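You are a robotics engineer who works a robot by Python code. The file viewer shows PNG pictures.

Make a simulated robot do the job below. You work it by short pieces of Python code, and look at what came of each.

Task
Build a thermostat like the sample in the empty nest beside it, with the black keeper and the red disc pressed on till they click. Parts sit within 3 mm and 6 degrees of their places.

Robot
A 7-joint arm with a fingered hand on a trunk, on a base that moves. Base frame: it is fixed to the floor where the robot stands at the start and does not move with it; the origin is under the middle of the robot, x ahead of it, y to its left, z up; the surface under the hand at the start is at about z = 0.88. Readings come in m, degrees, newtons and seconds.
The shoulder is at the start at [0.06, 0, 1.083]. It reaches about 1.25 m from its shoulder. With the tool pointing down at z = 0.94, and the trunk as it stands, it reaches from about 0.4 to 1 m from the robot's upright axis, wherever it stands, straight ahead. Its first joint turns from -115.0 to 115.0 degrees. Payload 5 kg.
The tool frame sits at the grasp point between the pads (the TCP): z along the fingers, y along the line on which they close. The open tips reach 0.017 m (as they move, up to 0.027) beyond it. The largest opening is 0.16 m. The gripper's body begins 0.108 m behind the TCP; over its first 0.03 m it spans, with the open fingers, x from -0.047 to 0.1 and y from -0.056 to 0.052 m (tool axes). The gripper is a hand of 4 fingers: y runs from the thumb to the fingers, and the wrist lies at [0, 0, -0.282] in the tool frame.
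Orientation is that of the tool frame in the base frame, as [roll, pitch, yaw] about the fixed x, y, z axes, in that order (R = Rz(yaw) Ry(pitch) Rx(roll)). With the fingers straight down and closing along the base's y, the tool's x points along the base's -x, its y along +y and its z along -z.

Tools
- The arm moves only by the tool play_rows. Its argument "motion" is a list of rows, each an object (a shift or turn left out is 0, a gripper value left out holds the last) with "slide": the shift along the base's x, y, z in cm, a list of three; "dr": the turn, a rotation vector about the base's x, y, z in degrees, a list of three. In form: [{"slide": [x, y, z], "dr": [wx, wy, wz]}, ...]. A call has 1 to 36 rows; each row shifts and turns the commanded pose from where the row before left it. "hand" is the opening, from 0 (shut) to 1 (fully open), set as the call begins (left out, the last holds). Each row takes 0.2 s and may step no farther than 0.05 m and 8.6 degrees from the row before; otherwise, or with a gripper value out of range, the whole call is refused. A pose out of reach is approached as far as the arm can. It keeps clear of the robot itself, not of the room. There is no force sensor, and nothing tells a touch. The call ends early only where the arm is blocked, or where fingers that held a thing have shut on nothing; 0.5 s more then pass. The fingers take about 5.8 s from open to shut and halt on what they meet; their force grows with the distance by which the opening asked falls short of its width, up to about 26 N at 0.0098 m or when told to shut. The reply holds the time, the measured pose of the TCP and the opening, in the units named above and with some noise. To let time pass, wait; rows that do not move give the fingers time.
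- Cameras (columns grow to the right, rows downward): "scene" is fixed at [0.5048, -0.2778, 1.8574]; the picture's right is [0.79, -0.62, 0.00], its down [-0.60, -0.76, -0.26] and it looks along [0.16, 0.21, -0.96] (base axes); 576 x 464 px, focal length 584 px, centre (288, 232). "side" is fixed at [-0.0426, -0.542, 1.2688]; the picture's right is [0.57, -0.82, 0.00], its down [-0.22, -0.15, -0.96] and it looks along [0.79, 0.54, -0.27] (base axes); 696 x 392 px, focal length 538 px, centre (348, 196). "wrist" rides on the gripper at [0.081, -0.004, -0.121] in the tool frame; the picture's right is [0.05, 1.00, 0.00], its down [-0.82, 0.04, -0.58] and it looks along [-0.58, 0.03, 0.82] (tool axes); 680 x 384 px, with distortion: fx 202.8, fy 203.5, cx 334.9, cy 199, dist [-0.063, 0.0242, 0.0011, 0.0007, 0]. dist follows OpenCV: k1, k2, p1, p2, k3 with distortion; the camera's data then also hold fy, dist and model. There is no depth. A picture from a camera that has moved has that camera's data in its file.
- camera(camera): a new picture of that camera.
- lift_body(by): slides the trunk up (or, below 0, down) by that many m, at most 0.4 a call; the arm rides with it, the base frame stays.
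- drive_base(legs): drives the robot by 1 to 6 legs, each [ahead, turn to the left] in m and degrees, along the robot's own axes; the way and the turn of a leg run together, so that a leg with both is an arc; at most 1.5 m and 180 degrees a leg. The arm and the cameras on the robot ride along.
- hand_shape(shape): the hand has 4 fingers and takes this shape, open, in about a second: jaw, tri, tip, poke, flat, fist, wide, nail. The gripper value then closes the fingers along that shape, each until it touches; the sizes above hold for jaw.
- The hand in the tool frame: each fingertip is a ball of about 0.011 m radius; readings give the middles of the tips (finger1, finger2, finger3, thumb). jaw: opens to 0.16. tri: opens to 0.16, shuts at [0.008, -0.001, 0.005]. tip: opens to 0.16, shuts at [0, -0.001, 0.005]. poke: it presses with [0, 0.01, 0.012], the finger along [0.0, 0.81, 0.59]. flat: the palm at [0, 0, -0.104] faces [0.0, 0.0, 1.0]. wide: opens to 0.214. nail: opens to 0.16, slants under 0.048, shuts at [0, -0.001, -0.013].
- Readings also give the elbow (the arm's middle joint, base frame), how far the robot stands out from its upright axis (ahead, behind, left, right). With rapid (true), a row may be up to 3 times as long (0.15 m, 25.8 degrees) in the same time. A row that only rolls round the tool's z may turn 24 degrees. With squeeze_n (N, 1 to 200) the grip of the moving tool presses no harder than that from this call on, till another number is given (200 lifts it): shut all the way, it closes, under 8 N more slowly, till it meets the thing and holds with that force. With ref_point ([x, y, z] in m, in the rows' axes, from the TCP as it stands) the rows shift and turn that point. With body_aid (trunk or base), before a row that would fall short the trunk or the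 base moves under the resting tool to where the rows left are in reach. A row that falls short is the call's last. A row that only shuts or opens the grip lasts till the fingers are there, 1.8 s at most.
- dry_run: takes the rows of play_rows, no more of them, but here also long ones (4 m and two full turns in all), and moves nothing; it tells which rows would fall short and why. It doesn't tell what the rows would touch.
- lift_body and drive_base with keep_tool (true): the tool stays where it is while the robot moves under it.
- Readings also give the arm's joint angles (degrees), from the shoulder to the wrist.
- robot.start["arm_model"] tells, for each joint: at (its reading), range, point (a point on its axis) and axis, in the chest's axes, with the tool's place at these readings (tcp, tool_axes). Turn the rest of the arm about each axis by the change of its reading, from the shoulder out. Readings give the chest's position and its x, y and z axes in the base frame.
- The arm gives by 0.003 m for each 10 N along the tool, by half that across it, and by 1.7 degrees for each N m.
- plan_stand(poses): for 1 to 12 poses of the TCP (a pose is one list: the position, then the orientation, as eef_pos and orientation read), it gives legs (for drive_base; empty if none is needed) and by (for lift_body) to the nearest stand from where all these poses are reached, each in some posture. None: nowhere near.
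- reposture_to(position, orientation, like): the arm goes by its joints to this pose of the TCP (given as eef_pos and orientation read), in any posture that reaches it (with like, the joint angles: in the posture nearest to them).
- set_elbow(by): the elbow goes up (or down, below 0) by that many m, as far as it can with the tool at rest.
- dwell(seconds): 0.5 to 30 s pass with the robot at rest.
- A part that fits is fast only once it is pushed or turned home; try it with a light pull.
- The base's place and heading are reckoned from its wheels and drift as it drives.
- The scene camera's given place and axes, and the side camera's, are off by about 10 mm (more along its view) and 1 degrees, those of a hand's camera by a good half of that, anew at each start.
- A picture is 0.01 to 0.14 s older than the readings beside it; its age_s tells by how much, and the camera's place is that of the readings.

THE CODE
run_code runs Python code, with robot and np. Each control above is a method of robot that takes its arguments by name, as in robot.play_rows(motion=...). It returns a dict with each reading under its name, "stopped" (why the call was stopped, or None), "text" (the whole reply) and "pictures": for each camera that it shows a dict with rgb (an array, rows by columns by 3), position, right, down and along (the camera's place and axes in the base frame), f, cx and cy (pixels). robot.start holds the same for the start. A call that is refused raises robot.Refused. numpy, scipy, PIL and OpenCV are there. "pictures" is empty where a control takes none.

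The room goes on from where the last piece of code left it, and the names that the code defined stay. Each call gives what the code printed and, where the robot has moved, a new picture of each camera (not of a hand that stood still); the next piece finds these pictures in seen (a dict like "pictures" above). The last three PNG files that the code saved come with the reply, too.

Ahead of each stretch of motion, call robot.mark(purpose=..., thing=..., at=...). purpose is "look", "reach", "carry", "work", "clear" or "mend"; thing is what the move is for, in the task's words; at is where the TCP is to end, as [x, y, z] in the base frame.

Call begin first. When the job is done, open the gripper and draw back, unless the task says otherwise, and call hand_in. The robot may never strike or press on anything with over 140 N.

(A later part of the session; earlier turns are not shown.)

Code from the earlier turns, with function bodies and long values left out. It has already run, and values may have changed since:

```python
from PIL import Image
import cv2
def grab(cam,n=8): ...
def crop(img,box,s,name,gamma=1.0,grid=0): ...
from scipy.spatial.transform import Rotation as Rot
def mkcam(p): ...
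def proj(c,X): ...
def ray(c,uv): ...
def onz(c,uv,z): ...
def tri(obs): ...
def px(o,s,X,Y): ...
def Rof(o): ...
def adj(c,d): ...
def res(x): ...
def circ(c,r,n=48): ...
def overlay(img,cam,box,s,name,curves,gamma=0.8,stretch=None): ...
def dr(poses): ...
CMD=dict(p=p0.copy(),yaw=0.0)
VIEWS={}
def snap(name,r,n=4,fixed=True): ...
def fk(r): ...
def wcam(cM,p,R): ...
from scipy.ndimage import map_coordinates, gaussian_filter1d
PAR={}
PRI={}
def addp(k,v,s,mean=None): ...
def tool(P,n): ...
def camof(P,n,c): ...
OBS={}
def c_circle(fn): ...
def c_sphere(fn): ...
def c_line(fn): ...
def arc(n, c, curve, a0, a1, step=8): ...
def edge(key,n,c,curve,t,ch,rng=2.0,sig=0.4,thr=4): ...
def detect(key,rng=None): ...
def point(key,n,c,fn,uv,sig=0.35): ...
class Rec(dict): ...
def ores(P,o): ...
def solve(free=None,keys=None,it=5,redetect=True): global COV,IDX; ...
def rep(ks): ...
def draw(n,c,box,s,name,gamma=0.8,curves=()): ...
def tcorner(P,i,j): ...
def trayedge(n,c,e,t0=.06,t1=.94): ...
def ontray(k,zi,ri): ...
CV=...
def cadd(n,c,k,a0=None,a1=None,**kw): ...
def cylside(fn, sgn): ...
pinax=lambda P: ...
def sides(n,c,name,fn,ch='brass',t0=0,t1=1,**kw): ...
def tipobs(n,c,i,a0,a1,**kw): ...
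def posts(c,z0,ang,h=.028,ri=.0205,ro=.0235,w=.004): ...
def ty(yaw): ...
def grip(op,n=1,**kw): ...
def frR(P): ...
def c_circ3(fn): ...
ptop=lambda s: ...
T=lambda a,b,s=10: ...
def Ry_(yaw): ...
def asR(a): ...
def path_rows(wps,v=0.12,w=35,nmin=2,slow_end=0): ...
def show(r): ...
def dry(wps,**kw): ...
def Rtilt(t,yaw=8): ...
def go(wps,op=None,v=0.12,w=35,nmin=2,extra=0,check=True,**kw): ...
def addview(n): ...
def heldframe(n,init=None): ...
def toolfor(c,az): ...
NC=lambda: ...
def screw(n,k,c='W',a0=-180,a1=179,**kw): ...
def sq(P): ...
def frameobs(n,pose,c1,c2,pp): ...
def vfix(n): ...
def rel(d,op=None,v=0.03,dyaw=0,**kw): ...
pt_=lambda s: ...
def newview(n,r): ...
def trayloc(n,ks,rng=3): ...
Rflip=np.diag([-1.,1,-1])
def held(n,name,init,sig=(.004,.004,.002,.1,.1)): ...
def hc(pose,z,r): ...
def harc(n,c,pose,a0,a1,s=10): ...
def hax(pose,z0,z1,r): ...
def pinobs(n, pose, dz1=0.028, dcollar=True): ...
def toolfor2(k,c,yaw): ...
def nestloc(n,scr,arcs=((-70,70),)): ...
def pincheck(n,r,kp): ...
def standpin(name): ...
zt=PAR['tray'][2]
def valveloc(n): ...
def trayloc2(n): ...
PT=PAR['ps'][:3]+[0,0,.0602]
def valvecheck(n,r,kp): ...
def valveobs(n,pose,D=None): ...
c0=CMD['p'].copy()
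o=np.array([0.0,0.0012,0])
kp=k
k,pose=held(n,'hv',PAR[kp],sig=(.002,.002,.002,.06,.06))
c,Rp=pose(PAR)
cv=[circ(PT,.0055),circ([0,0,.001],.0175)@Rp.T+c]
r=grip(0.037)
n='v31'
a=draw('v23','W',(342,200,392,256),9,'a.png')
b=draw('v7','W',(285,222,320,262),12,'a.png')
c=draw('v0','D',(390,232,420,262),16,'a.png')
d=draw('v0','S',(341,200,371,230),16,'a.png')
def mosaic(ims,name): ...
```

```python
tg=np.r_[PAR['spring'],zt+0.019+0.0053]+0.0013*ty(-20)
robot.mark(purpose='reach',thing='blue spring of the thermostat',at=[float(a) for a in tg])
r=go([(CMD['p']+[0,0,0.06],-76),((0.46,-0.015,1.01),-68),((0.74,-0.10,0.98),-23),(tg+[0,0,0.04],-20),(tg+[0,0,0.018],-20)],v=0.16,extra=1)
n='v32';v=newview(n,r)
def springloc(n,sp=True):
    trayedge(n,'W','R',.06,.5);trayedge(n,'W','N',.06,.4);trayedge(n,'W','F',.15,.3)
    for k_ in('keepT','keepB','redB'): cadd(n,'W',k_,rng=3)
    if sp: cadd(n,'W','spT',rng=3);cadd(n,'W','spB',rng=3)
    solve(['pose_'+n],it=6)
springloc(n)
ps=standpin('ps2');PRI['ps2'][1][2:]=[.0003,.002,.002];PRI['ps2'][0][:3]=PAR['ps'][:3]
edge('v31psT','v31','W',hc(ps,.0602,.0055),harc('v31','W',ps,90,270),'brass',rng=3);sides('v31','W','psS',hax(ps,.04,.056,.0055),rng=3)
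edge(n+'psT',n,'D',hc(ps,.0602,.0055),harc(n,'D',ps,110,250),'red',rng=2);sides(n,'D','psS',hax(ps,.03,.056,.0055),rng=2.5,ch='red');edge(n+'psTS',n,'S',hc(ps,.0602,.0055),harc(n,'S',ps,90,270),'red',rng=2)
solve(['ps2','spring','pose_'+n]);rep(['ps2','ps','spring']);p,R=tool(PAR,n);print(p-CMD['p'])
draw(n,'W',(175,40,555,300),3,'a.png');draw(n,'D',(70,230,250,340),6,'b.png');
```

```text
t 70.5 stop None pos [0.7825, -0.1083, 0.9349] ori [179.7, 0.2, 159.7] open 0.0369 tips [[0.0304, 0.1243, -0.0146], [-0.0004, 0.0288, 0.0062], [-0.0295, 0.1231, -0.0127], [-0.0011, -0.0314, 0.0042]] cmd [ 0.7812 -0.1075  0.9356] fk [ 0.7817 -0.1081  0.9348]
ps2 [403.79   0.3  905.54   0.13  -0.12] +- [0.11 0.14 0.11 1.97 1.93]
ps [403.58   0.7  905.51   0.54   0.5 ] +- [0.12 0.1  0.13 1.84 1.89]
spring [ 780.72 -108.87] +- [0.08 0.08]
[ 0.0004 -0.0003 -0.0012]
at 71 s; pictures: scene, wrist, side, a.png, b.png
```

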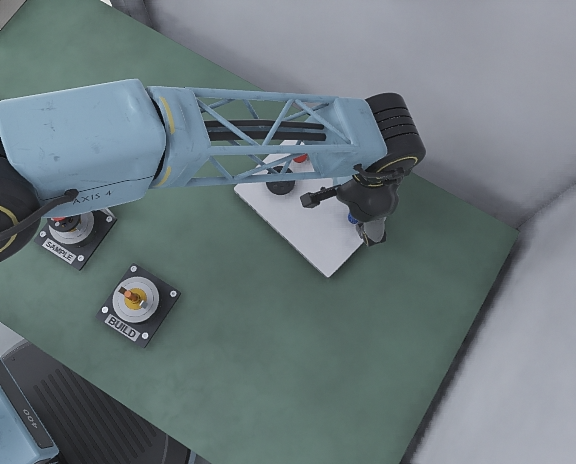

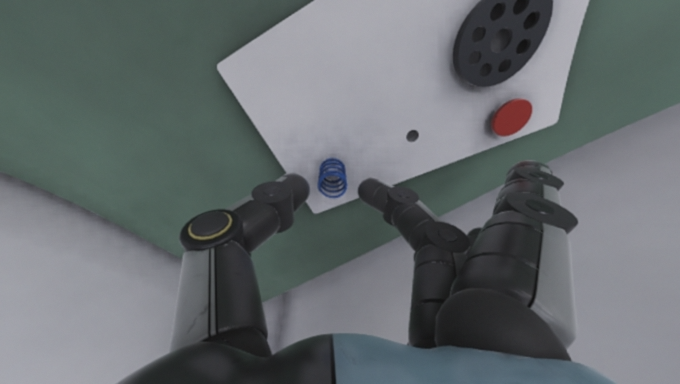

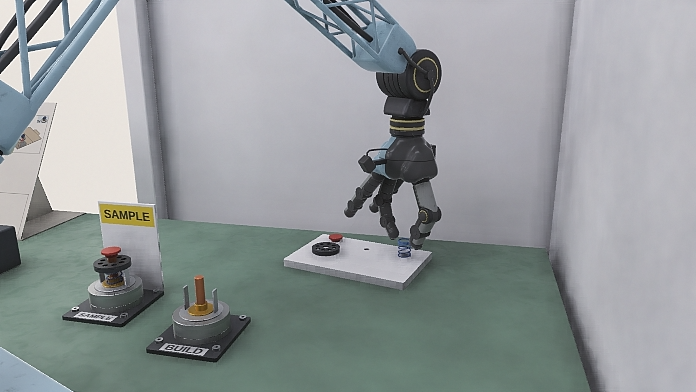

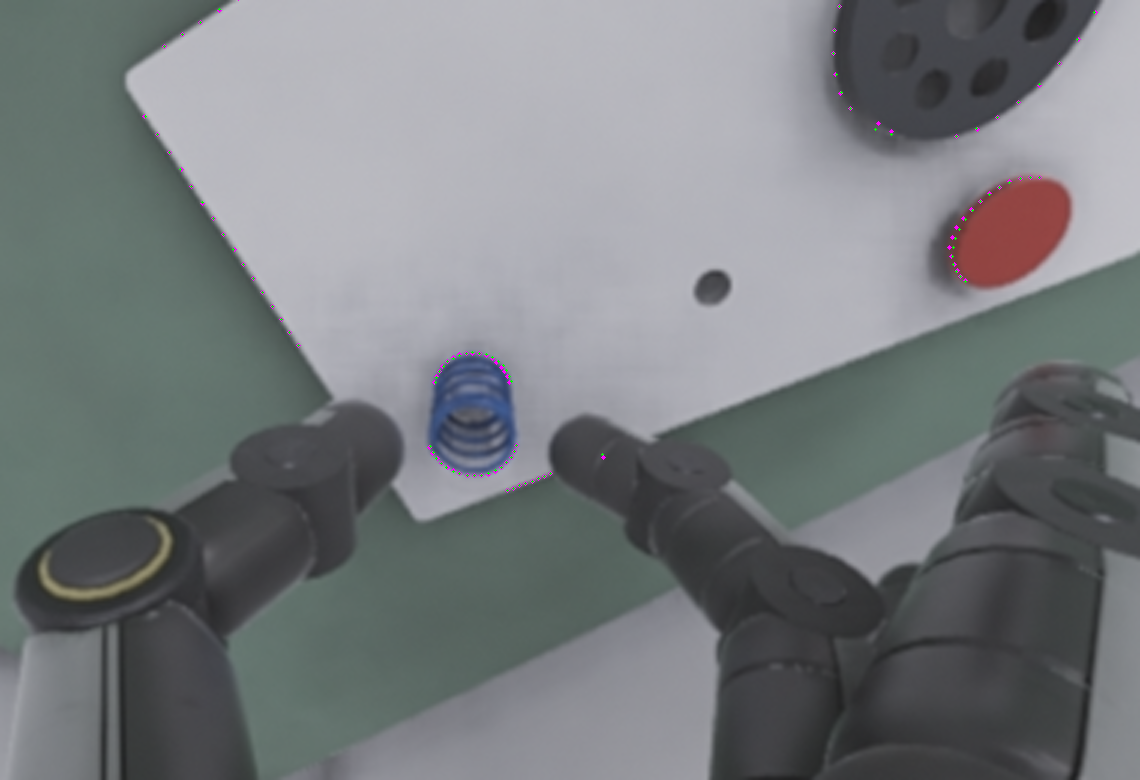

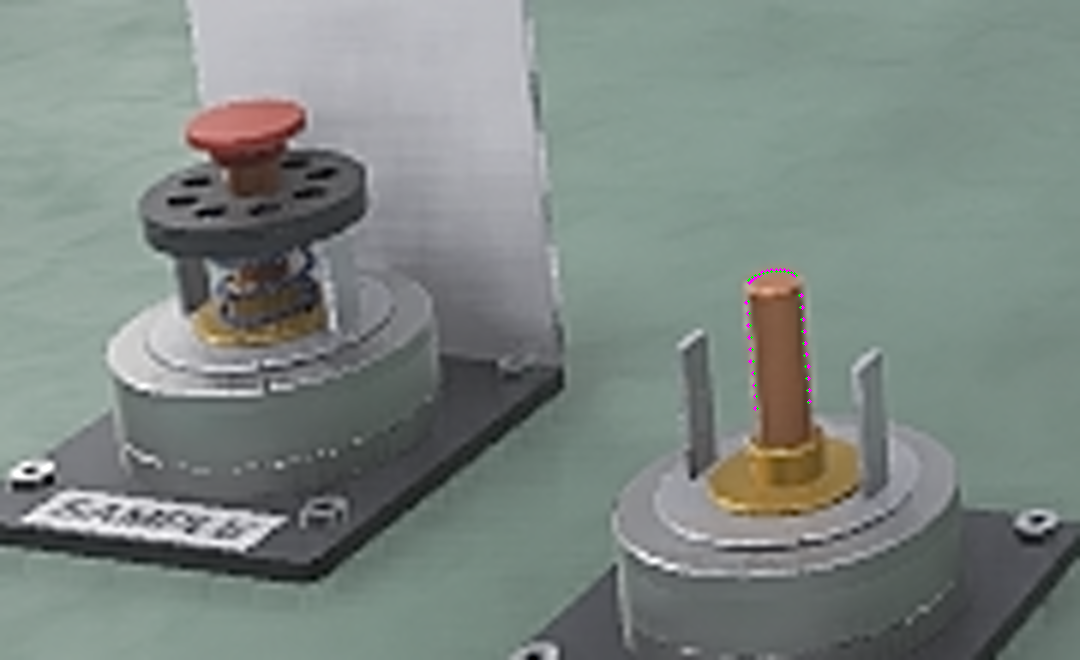

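```python
def toolfor3(h,c,yaw):
    h=np.array(h,float);Rh=Rot.from_rotvec(np.r_[h[3:5],0]).as_matrix()@Rflip
    Rt=Rot.from_euler('z',yaw,degrees=True).as_matrix()@Rh.T; return np.array(c)-Rt@h[:3],Rt
r=go([toolfor3([0,-0.0008,0.0053,0.045,0],np.r_[PAR['spring'],zt+0.0195],-20)],v=0.03,w=6)
n='v33';v=newview(n,r);springloc(n);p,R=tool(PAR,n);e=R.T@(np.r_[PAR['spring'],zt+0.019]-p);print(p-CMD['p'],'spring mid in tool',e)
a=draw(n,'W',(285,140,385,230),6,'a.png')
def springobs(n,pose,D=True):
    edge(n+'hsT',n,'W',hc(pose,.0304,.0117),harc(n,'W',pose,110,250),'blue',rng=3)
    edge(n+'hsB',n,'W',hc(pose,.0008,.0117),harc(n,'W',pose,-85,85),'blue',rng=3)
if abs(e[0])<0.0012 and abs(e[1]+.001)<0.0015:
    r=grip(0.0,squeeze_n=3)
    n='v34';v=newview(n,r);springloc(n,False);p,R=tool(PAR,n)
    h0=np.r_[R.T@(np.r_[PAR['spring'],zt]-p),0.045,0];print(h0)
    k,pose=held(n,'hs',h0,sig=(.003,.003,.0005,.1,.1));springobs(n,pose);solve([k],it=7);rep([k])
    b=draw(n,'W',(285,140,385,230),6,'a.png');mosaic([a,b],'a.png')
draw(n,'D',(370,205,440,275),10,'c.png');
```

```text
t 72.1 stop None pos [0.7822, -0.1073, 0.9168] ori [177.3, 0.3, 160.1] open 0.0369 tips [[0.0304, 0.1243, -0.0146], [-0.0004, 0.0288, 0.0062], [-0.0295, 0.1231, -0.0127], [-0.0011, -0.0314, 0.0042]] cmd [ 0.7809 -0.1083  0.9181] fk [ 0.7823 -0.107   0.9169]
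[ 0.0009  0.0007 -0.001 ] spring mid in tool [ 0.0006 -0.0017  0.0048]
t 73.6 stop None pos [0.7823, -0.1075, 0.9168] ori [177.3, 0.3, 160.1] open 0.0182 tips [[0.0295, 0.115, -0.0068], [-0.0002, 0.0182, 0.0057], [-0.0305, 0.1141, -0.0057], [-0.0005, -0.0226, 0.0034]] cmd [ 0.7809 -0.1083  0.9181] fk [ 0.7823 -0.107   0.917 ]
[ 0.0011 -0.0026  0.0235  0.045   0.    ]
hs_v34 [  0.54  -1.66  23.63  40.2  -32.75] +- [ 0.25  0.16  0.49  9.16 14.11]
at 74 s; pictures: scene, wrist, side, a.png, c.png
```

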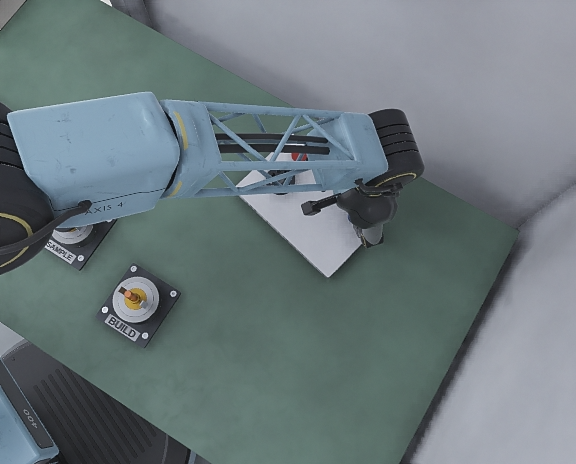

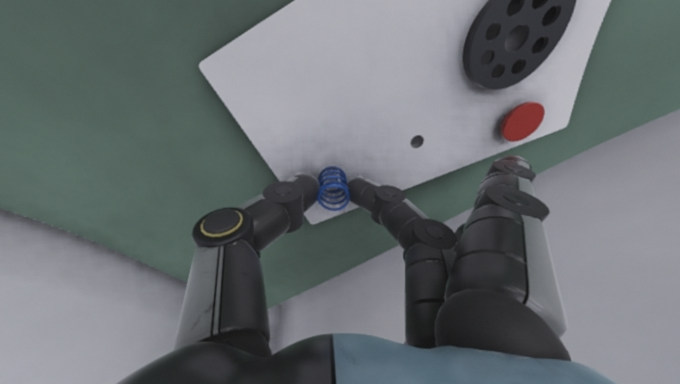

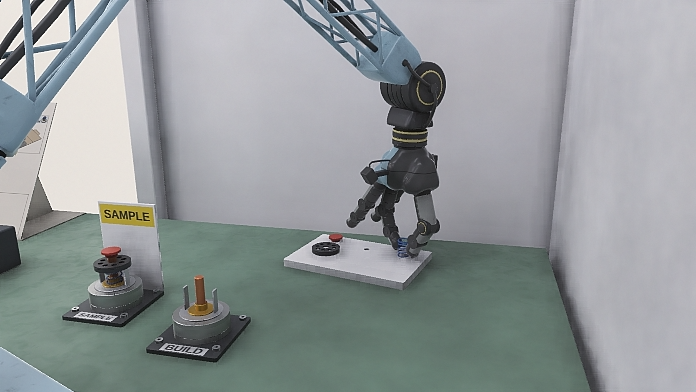

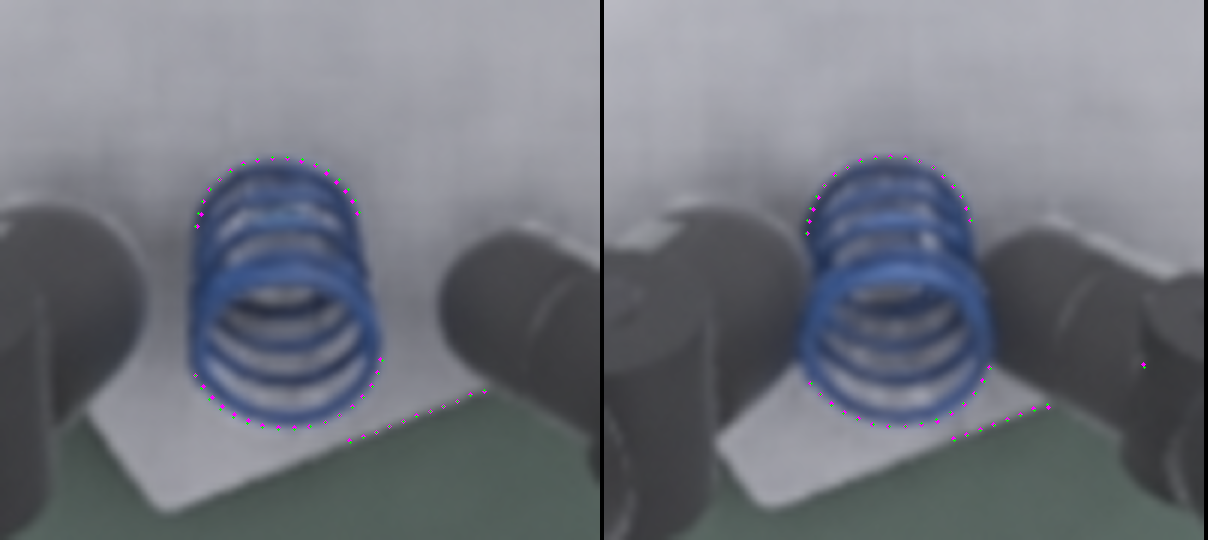

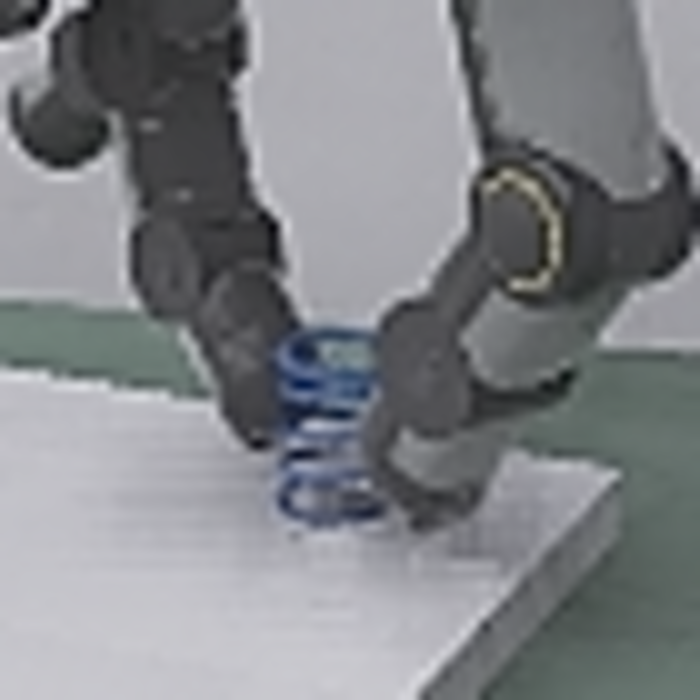

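```python
robot.mark(purpose='carry',thing='blue spring of the thermostat',at=[0.404,0.001,0.943])
r=rel([0,0,14],v=0.03)
n='v35';v=newview(n,r);springloc(n,False)
k,pose=held(n,'hs',PAR[k],sig=(.003,.003,.0005,.1,.1));springobs(n,pose);solve([k],it=7);rep([k])
mosaic([b,draw(n,'W',(285,140,385,230),6,'a.png')],'a.png');draw(n,'D',(370,200,440,270),10,'c.png');
```

```text
t 74.9 stop None pos [0.7816, -0.1084, 0.931] ori [177.3, 0.3, 160.1] open 0.0178 tips [[0.0297, 0.1109, -0.004], [0.0003, 0.019, 0.0073], [-0.0302, 0.1114, -0.0034], [-0.0005, -0.0226, 0.0034]] cmd [ 0.7809 -0.1083  0.9321] fk [ 0.7821 -0.1092  0.9305]
hs_v35 [  0.66  -1.52  23.71  48.07 -24.96] +- [ 0.26  0.18  0.49  9.78 14.75]
at 75 s; pictures: scene, wrist, side, a.png, c.png
```

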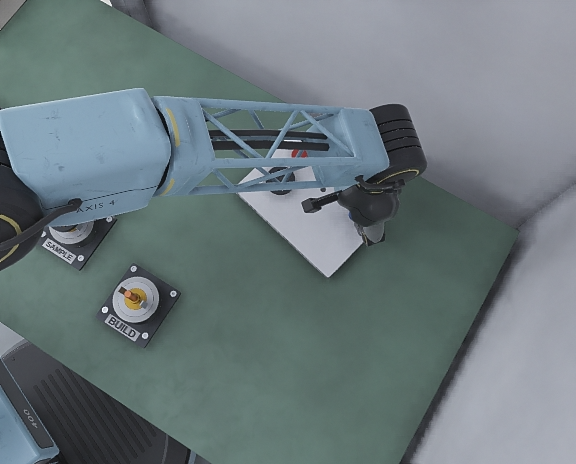

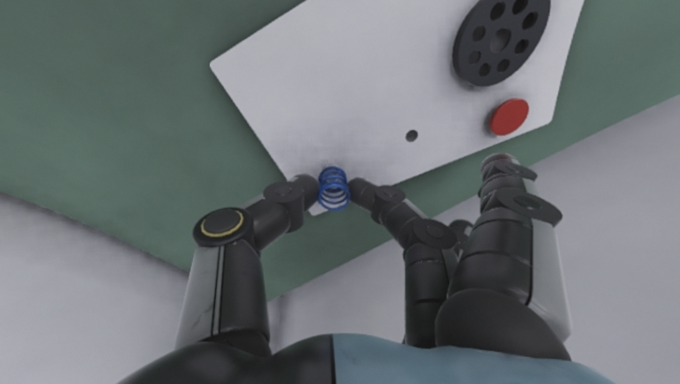

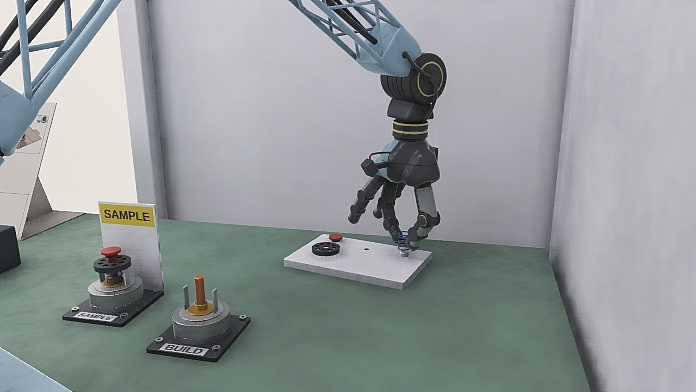

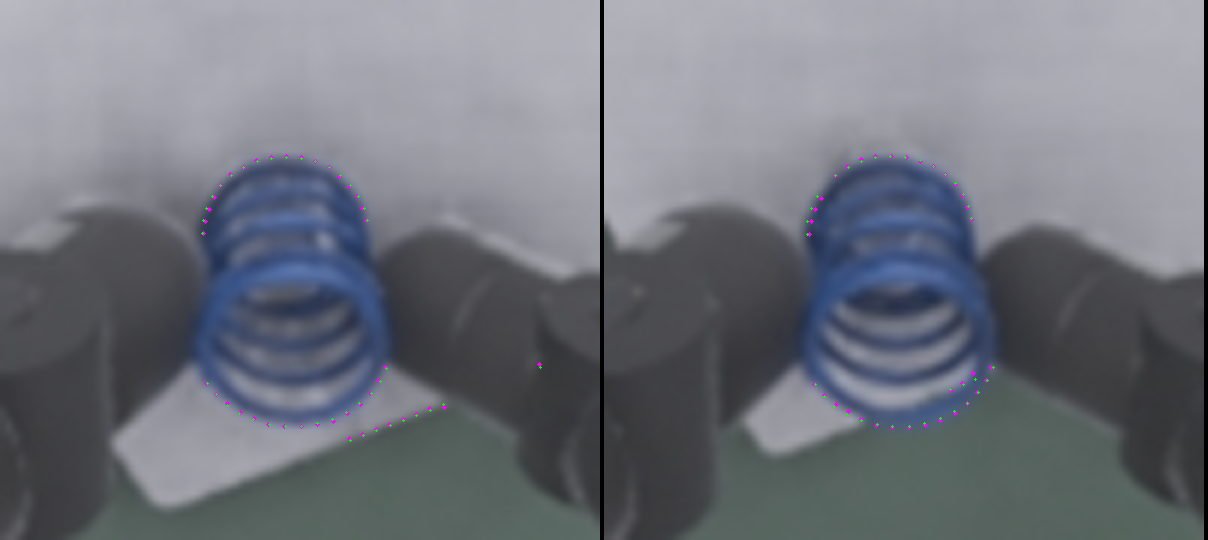

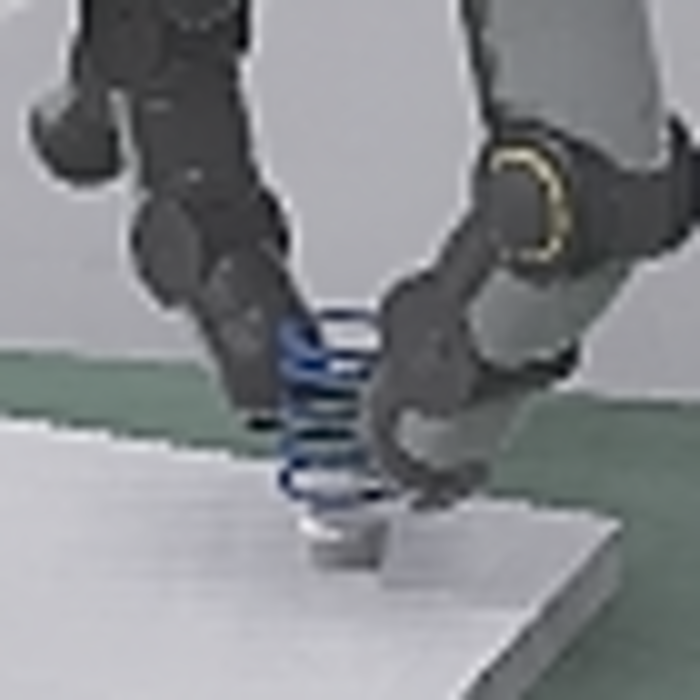

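```python
kp=k;PT=PAR['ps2'][:3]+[0,0,.0602]
o=np.array([-0.0005,0.0005,0])
r=go([toolfor2(kp,(0.775,-0.108,0.925),-20),toolfor2(kp,(0.60,-0.058,0.94),-48),toolfor2(kp,(0.48,-0.022,0.982),-68),toolfor2(kp,(0.415,-0.002,0.984),-78),toolfor2(kp,PT+o+[0,0,0.005],-78)],v=0.13,extra=1)
def springcheck(n,r,kp):
    v=newview(n,r);nestloc(n,['bNL','bFL'])
    k,pose=held(n,'hs',PAR[kp],sig=(.002,.002,.0005,.06,.06));springobs(n,pose)
    edge(n+'hsD',n,'D',cylside(hax(pose,.001,.029,.0117),-1),np.linspace(0,1,16),'blue',rng=2,thr=3)
    solve([k,'pose_'+n],it=7);rep([k]);c,Rp=pose(PAR)
    print('base-pin top',c-PT,Rp[:,2],'tool-cmd',tool(PAR,n)[0]-CMD['p'],r['joint angles'])
    cv=[circ(PT,.0055)]
    draw(n,'W',(275,100,395,240),6,'a.png');draw(n,'D',(165,235,245,335),9,'c.png',curves=cv+[circ([0,0,z],.0117)@Rp.T+c for z in(0,.03)]);return k,pose
k,pose=springcheck('v36',r,kp)
```

```text
t 79.4 stop None pos [0.4044, -0.0012, 0.9941] ori [177.3, -1.0, 102.2] open 0.0178 tips [[0.0302, 0.1094, -0.0032], [0.0003, 0.019, 0.0073], [-0.03, 0.1103, -0.0033], [-0.0005, -0.0226, 0.0034]] cmd [ 0.4039 -0.0003  0.9945] fk [ 0.4038 -0.001   0.9934]
hs_v36 [ 0.84 -1.59 24.3  48.54  3.52] +- [ 0.2   0.15  0.32  8.59 11.06]
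base-pin top [-0.0008 -0.0006  0.0036] [ 0.0061 -0.021   0.9998] tool-cmd [-0.0002 -0.0011 -0.0008] [-24.6, -8.4, -24.4, 142.9, -2.6, 42.4, -9.9]
at 79 s; pictures: scene, wrist, side, a.png, c.png
```

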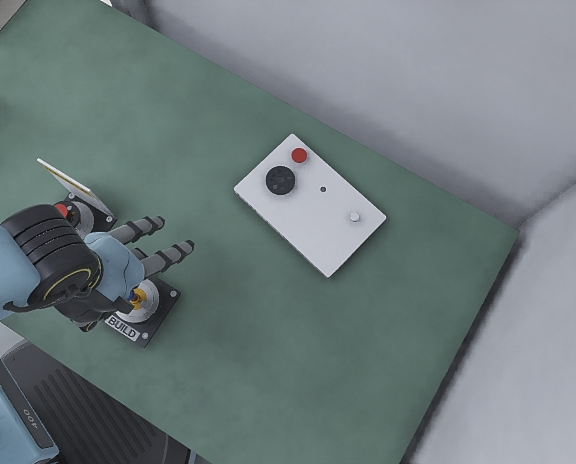

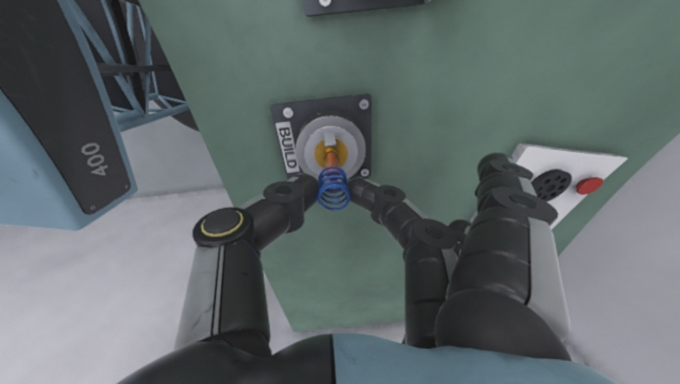

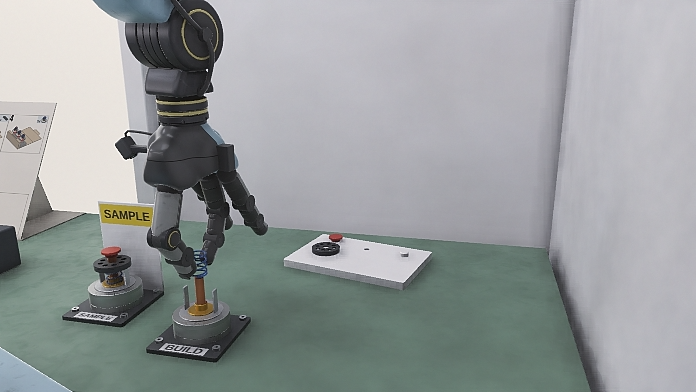

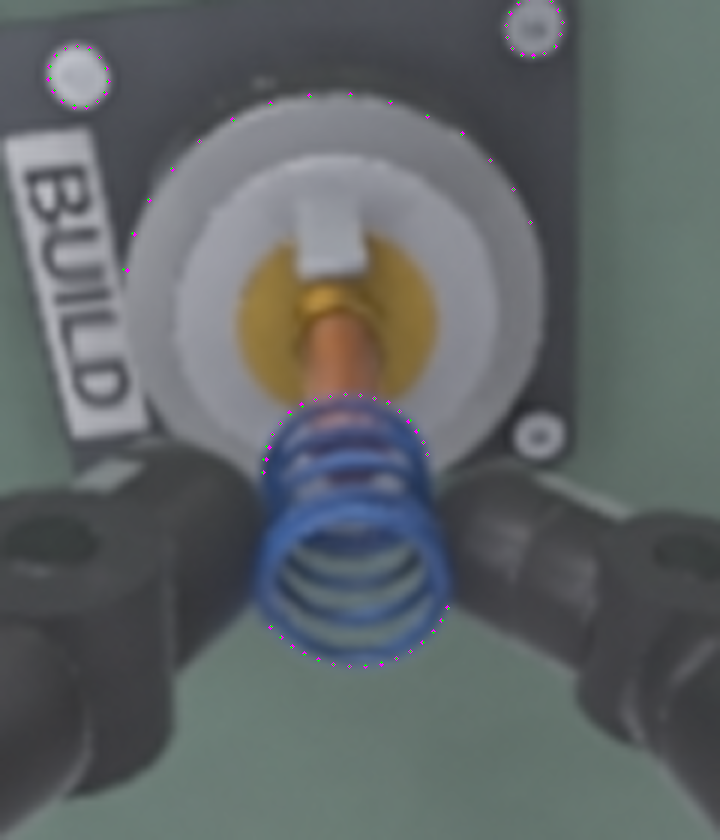

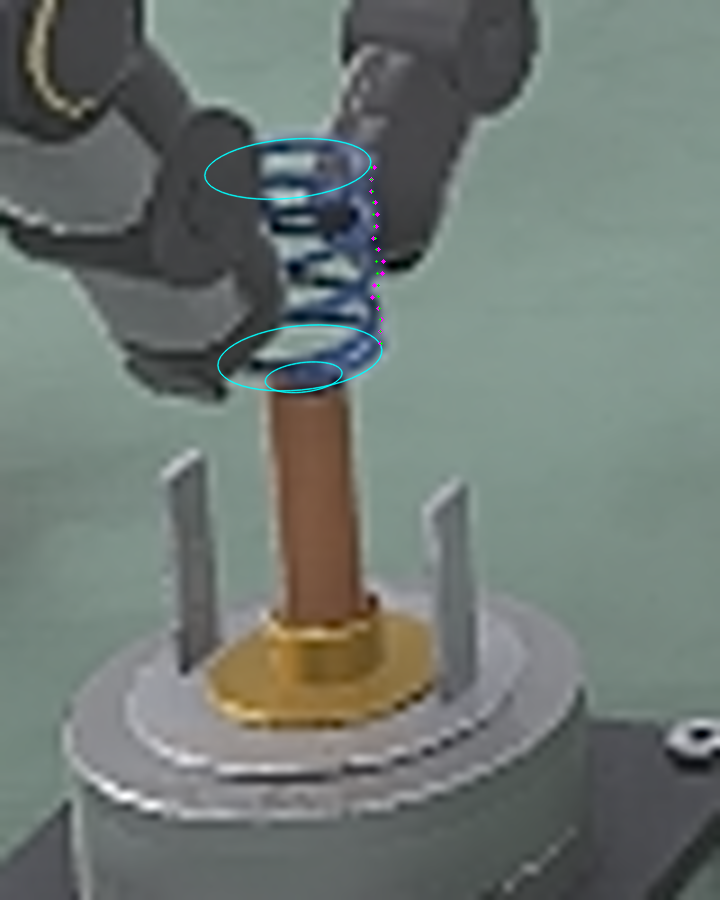

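```python
r=go([toolfor2(k,np.r_[PT[:2],0.9305]+[0.0003,0.0006,0],-78)],v=0.04,w=6)
n='v37';v=newview(n,r);nestloc(n,['bNL','bFL'])
k,pose=held(n,'hs',PAR[k],sig=(.001,.001,.0005,.01,.01))
edge(n+'hsD',n,'D',cylside(hax(pose,.001,.029,.0117),-1),np.linspace(0,1,16),'blue',rng=2,thr=3)
edge(n+'hsT',n,'W',hc(pose,.0304,.0117),harc(n,'W',pose,100,260),'blue',rng=3)
solve([k,'pose_'+n],it=7);rep([k]);c,Rp=pose(PAR)
print('base-pin top',c-PT,c[2],Rp[:,2],'tool-cmd',tool(PAR,n)[0]-CMD['p'],r['joint angles'])
cv=[circ([0,0,z],.0117)@Rp.T+c for z in(0,.03)]
mosaic([draw(n,'W',(285,120,385,240),6,'a.png'),draw(n,'D',(170,255,240,335),9,'a.png',curves=cv)],'a.png')
```

```text
t 81.4 stop None pos [0.4039, -0.0005, 0.9545] ori [176.9, 0.4, 102.2] open 0.0178 tips [[0.0302, 0.1094, -0.0032], [0.0003, 0.019, 0.0073], [-0.03, 0.1103, -0.0033], [-0.0005, -0.0226, 0.0034]] cmd [0.4046 0.0002 0.9549] fk [ 0.4041 -0.0002  0.9537]
hs_v37 [ 0.35 -1.74 24.14 49.34  6.06] +- [0.29 0.26 0.29 9.31 9.27]
base-pin top [ 0.0002 -0.0011 -0.0359] 0.9298630103545793 [-0.005  -0.0003  1.    ] tool-cmd [-0.0002 -0.0011 -0.0008] [-24.6, -3.9, -24.2, 145.7, -2.3, 34.9, -10.0]
at 81 s; pictures: scene, wrist, side, a.png
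```

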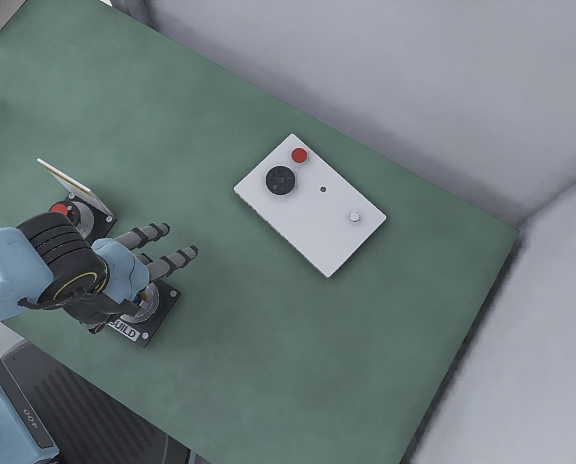

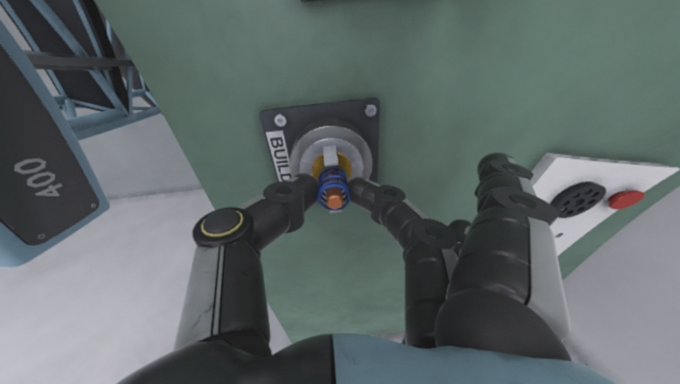

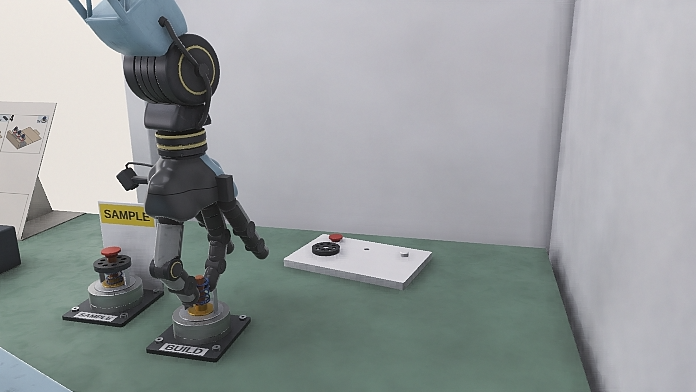

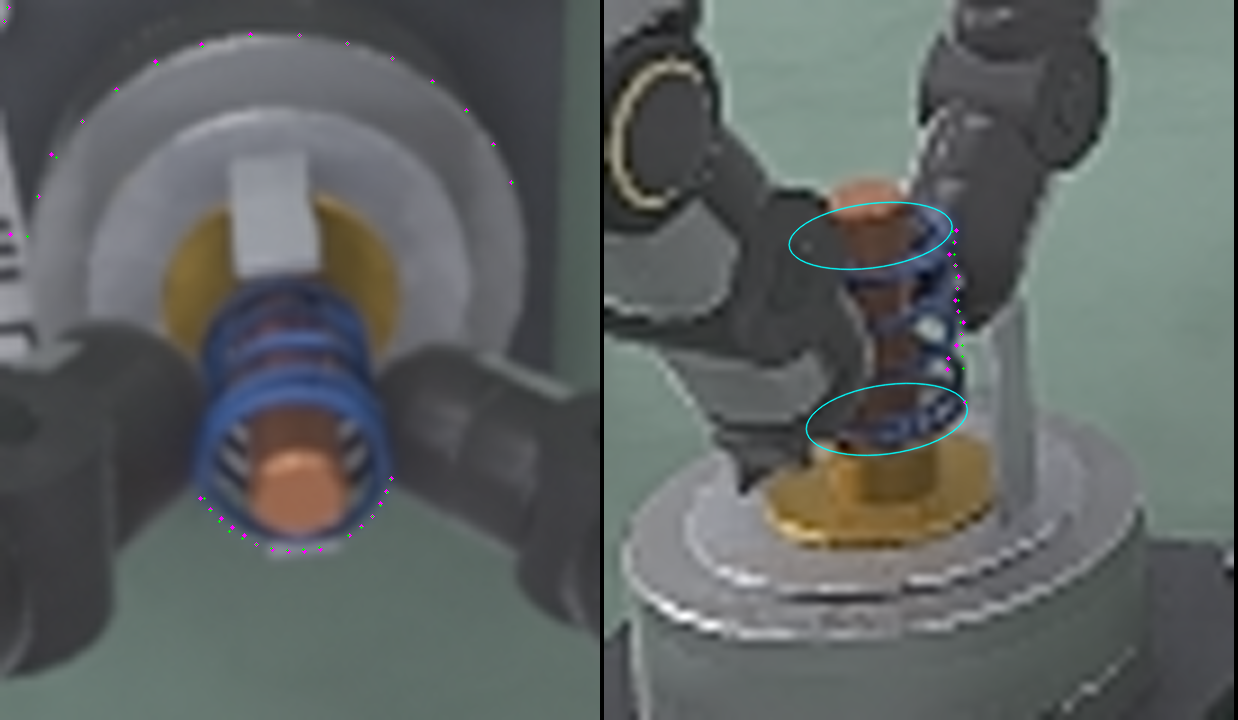

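```python
c0=CMD['p'].copy()
r=go([(c0+[0,0.0009,-0.0007],CMD['R']),(c0+[0,0.0009,-0.0103],CMD['R'])],v=0.016)
n='v38';v=newview(n,r);nestloc(n,['bNL','bFL'])
k,pose=held(n,'hs',PAR[k],sig=(.0005,.001,.003,.01,.01))
edge(n+'hsT',n,'W',hc(pose,.0304,.0117),np.r_[harc(n,'W',pose,100,140,5),harc(n,'W',pose,220,260,5)],'blue',rng=3)
solve([k],it=7);rep([k]);c,Rp=pose(PAR);print(c-PT,c[2])
cv=[circ([0,0,z],.0117)@Rp.T+c for z in(0,.03)]
mosaic([draw(n,'W',(285,120,385,240),6,'a.png'),draw(n,'D',(170,255,240,335),9,'a.png',curves=cv)],'a.png')
if c[2]<0.9225:
    robot.mark(purpose='clear',thing='blue spring of the thermostat',at=[0.404,0.001,1.0])
    r=grip(0.04)
    n='v39';v=newview(n,r);nestloc(n,['bNL','bFL'])
    mosaic([draw(n,'W',(285,120,385,240),6,'b.png'),draw(n,'D',(170,255,240,335),9,'b.png')],'b.png')
```

```text
t 83.3 stop None pos [0.405, -0.0006, 0.9433] ori [177.0, 0.3, 102.3] open 0.0178 tips [[0.0302, 0.1094, -0.0032], [0.0003, 0.019, 0.0073], [-0.03, 0.1103, -0.0033], [-0.0005, -0.0226, 0.0034]] cmd [0.4046 0.0011 0.9446] fk [ 0.4047 -0.0001  0.9431]
hs_v38 [ 0.46 -1.67 24.6  48.99  5.39] +- [0.48 0.27 0.64 9.63 9.95]
[ 0.0003 -0.0001 -0.0473] 0.9183957822979789
t 85.0 stop None pos [0.4046, -0.0002, 0.9434] ori [176.9, 0.4, 102.2] open 0.0388 tips [[0.0302, 0.1241, -0.0136], [0.0003, 0.0301, 0.0063], [-0.0307, 0.1241, -0.0148], [-0.0001, -0.0327, 0.0043]] cmd [0.4046 0.0011 0.9446] fk [0.4046 0.0008 0.9431]
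at 85 s; pictures: scene, wrist, side, a.png, b.png
```

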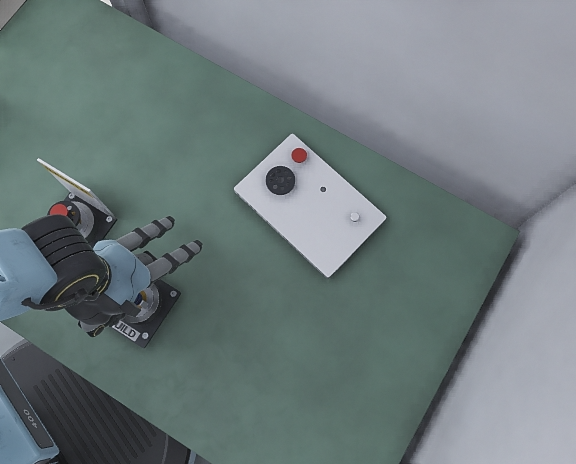

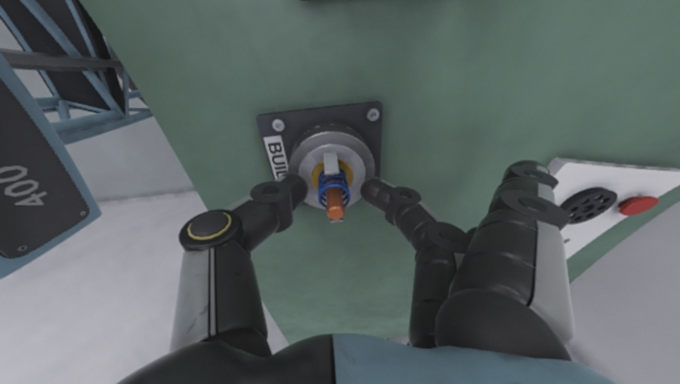

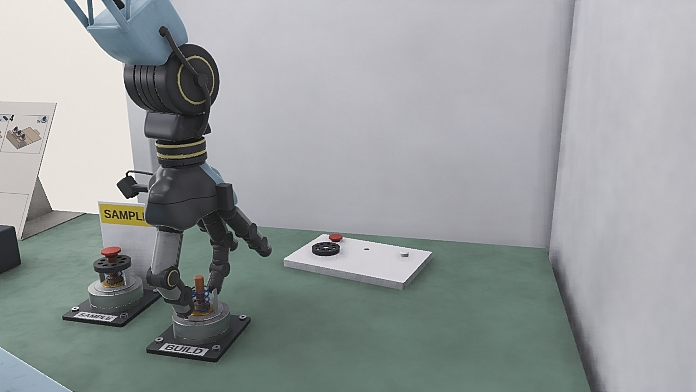

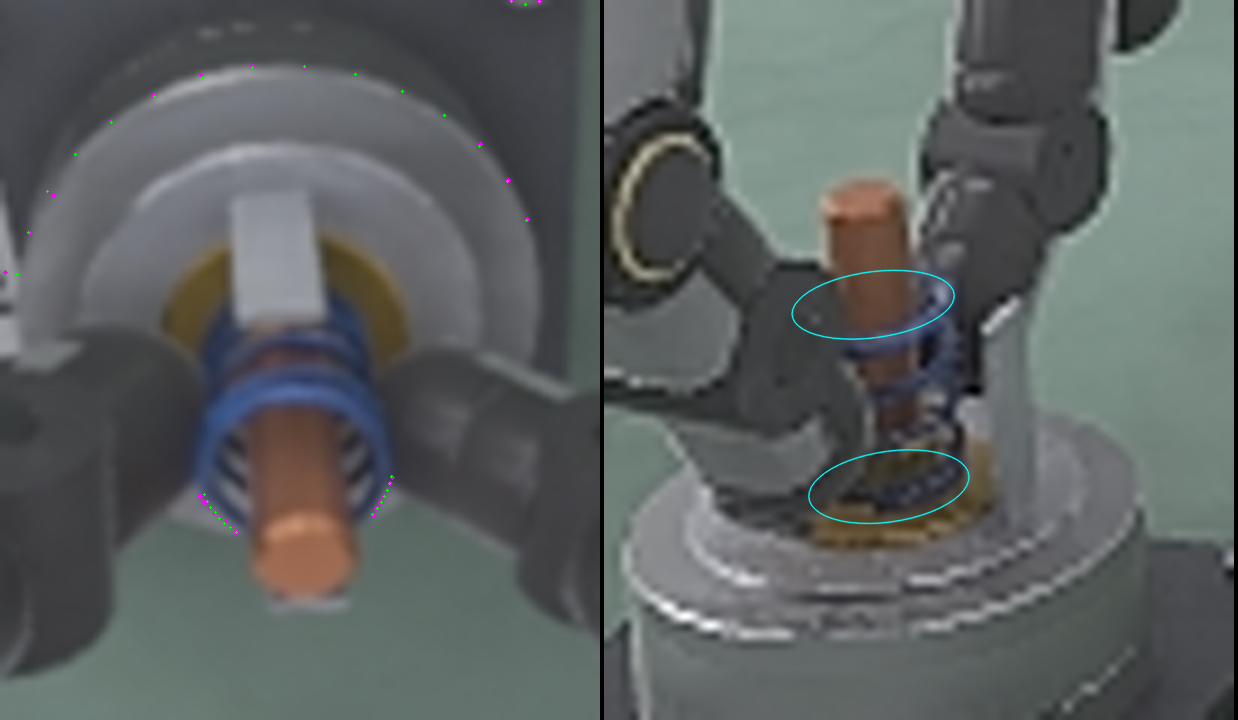

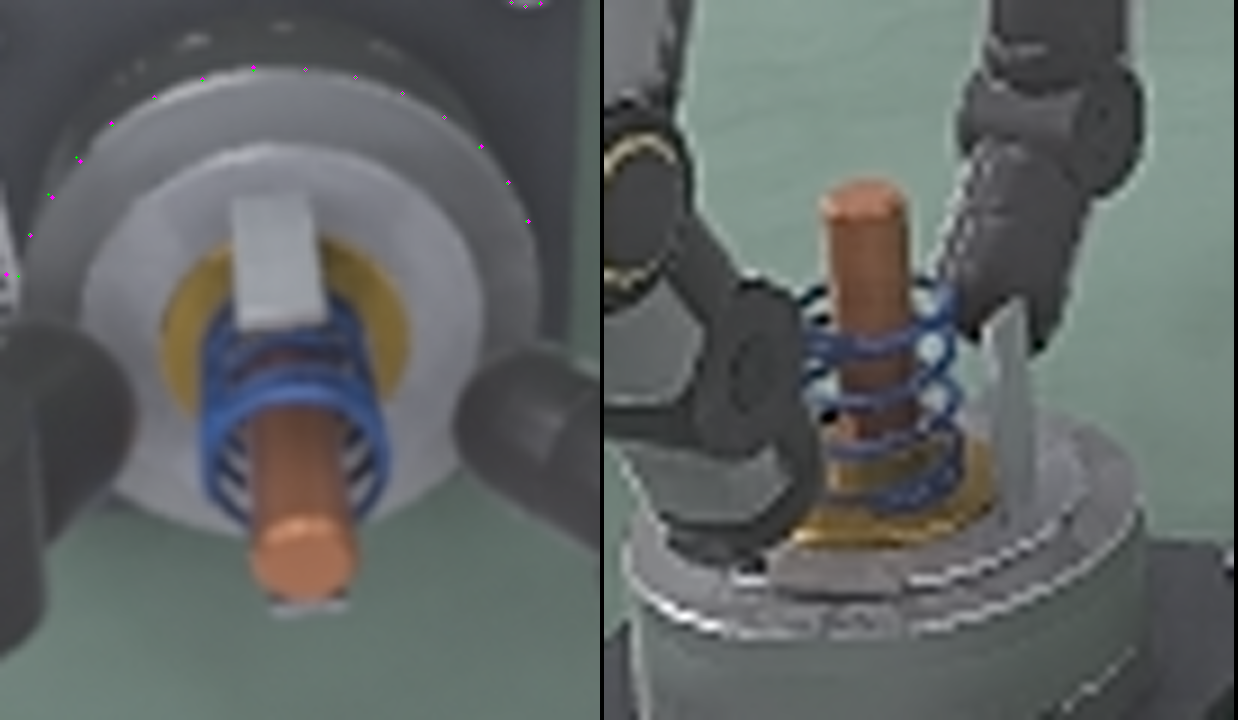

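```python
def unwarp(n,c,ce,half=.03,res=400,gamma=.5):
    g=np.linspace(-half,half,res);X,Y=np.meshgrid(g,-g);q=proj(camof(PAR,n,c),np.stack([X+ce[0],Y+ce[1],0*X+ce[2]],-1))
    im=VIEWS[n][c]['rgb'];a=np.stack([map_coordinates(im[...,i],[q[...,1]-.5,q[...,0]-.5],order=3,mode='nearest') for i in range(3)],-1)
    return np.ascontiguousarray((255*(np.clip(a,0,255)/255)**gamma).astype(np.uint8))
def holes(a,ang,rr=.0158,half=.03):
    s=a.shape[0]/(2*half)
    for i in range(8):
        t=np.radians(ang+45*i);cv2.circle(a,(int((half+rr*np.cos(t))*s),int((half-rr*np.sin(t))*s)),int(.0036*s),(0,255,0),1,cv2.LINE_AA)
    for r_ in(.0063,.026): cv2.circle(a,(a.shape[0]//2,)*2,int(r_*s),(0,255,0),1,cv2.LINE_AA)
    return a
kc=np.r_[PAR['keep'],zt+PAR['keep_d'][0]]
mosaic([holes(unwarp(n,'W',kc),7.6) for n in('v15','v23','v33')],'a.png')
mosaic([holes(unwarp(n,c,PAR['sk']),20.3) for n,c in(('v18','W'),('v19','W'),('v0','D'))],'b.png')
mosaic([crop(VIEWS['v23']['W']['rgb'],(475,40,595,150),6,'c.png',.45),crop(VIEWS['v13']['W']['rgb'],(590,170,680,240),6,'c.png',.45)],'c.png')
```

```text
at 85 s; pictures: a.png, b.png, c.png
```

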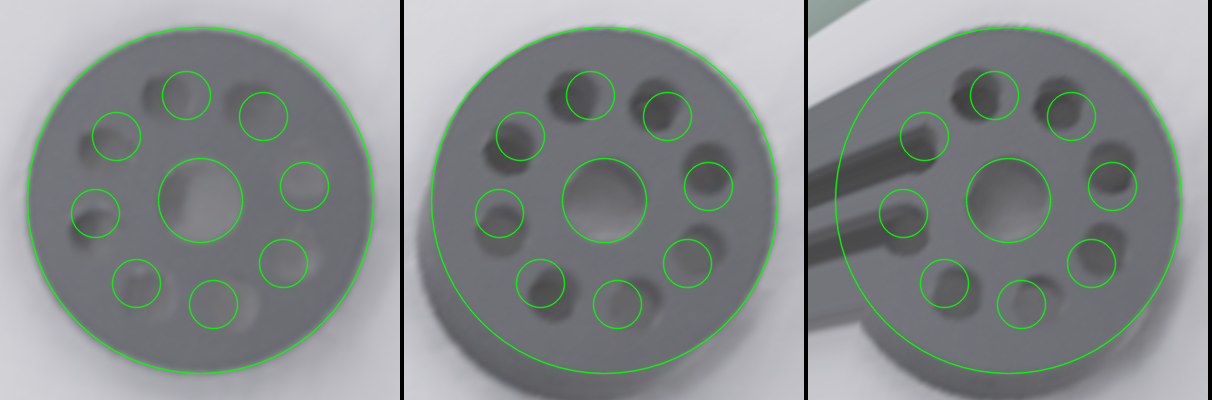

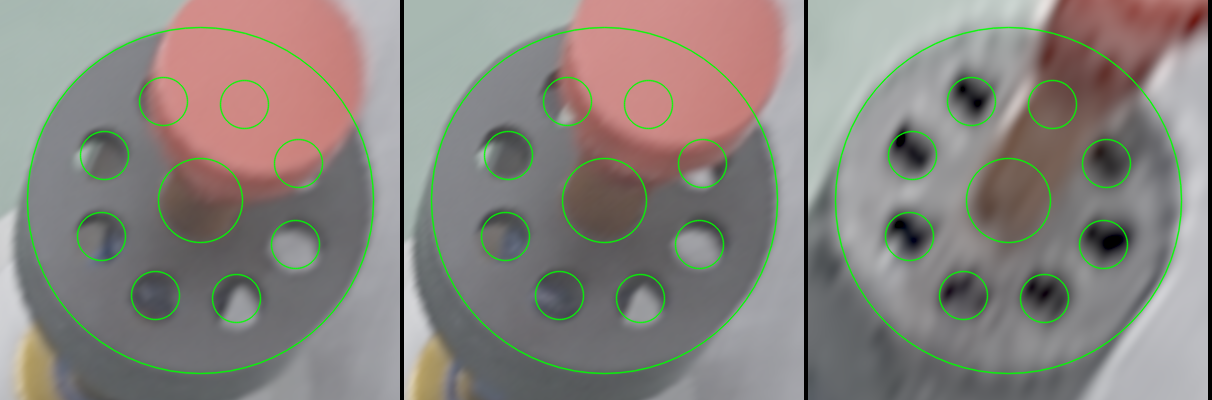

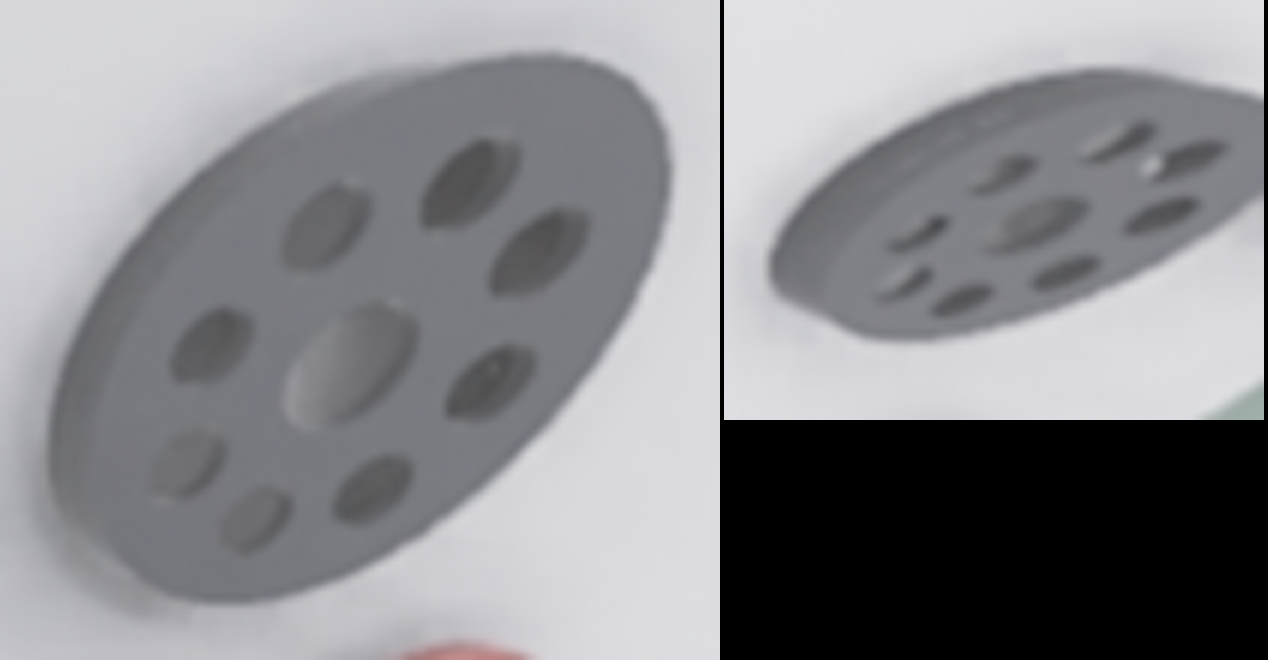

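```python
tg=np.r_[PAR['keep'],zt+0.0166]+0.0008*ty(-33)
robot.mark(purpose='reach',thing='black keeper',at=[float(a) for a in tg])
r=go([(CMD['p']+[0,0,0.055],-78),((0.46,0.0,1.01),-70),((0.69,0.022,0.965),-36),(tg+[0,0,0.03],-33),(tg+[0,0,0.012],-33)],op=0.063,v=0.16,extra=1)
n='v40';v=newview(n,r)
def keeploc(n,kp=True):
    trayedge(n,'W','N',.3,.85);trayedge(n,'W','L',.06,.3)
    for k_ in('redT','redB'): cadd(n,'W',k_,rng=3)
    if kp: cadd(n,'W','keepT',130,230,rng=3);cadd(n,'W','keepB',-60,60,rng=3)
    solve(['pose_'+n],it=6)
keeploc(n)
ps=standpin('ps3');PRI['ps3'][1][2:]=[.0003,.002,.002];PRI['ps3'][0][:3]=PAR['ps2'][:3]
edge('v39psT','v39','W',hc(ps,.0602,.0055),harc('v39','W',ps,90,270),'brass',rng=3)
edge(n+'psT',n,'D',hc(ps,.0602,.0055),harc(n,'D',ps,110,250),'red',rng=2);sides(n,'D','psS',hax(ps,.05,.057,.0055),rng=2.5,ch='red');edge(n+'psTS',n,'S',hc(ps,.0602,.0055),harc(n,'S',ps,90,270),'red',rng=2)
solve(['ps3']);rep(['ps3','ps2']);p,R=tool(PAR,n);print(p-CMD['p'])
draw(n,'W',(175,40,555,300),3,'a.png');draw(n,'D',(70,230,250,340),6,'b.png');
```

```text
t 88.7 stop None pos [0.7208, 0.0225, 0.9196] ori [-179.9, 0.3, 147.1] open 0.0628 tips [[0.0298, 0.125, -0.0152], [-0.0004, 0.0421, 0.0061], [-0.0299, 0.1224, -0.0123], [-0.0006, -0.0439, 0.004]] cmd [0.7216 0.0241 0.9219] fk [0.7201 0.0245 0.9195]
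ps3 [403.78   0.29 905.6   -0.01  -0.07] +- [0.14 0.15 0.11 1.99 1.98]
ps2 [403.79   0.3  905.54   0.13  -0.12] +- [0.11 0.14 0.11 1.97 1.93]
[-0.0002 -0.0009 -0.0023]
at 89 s; pictures: scene, wrist, side, a.png, b.png
```

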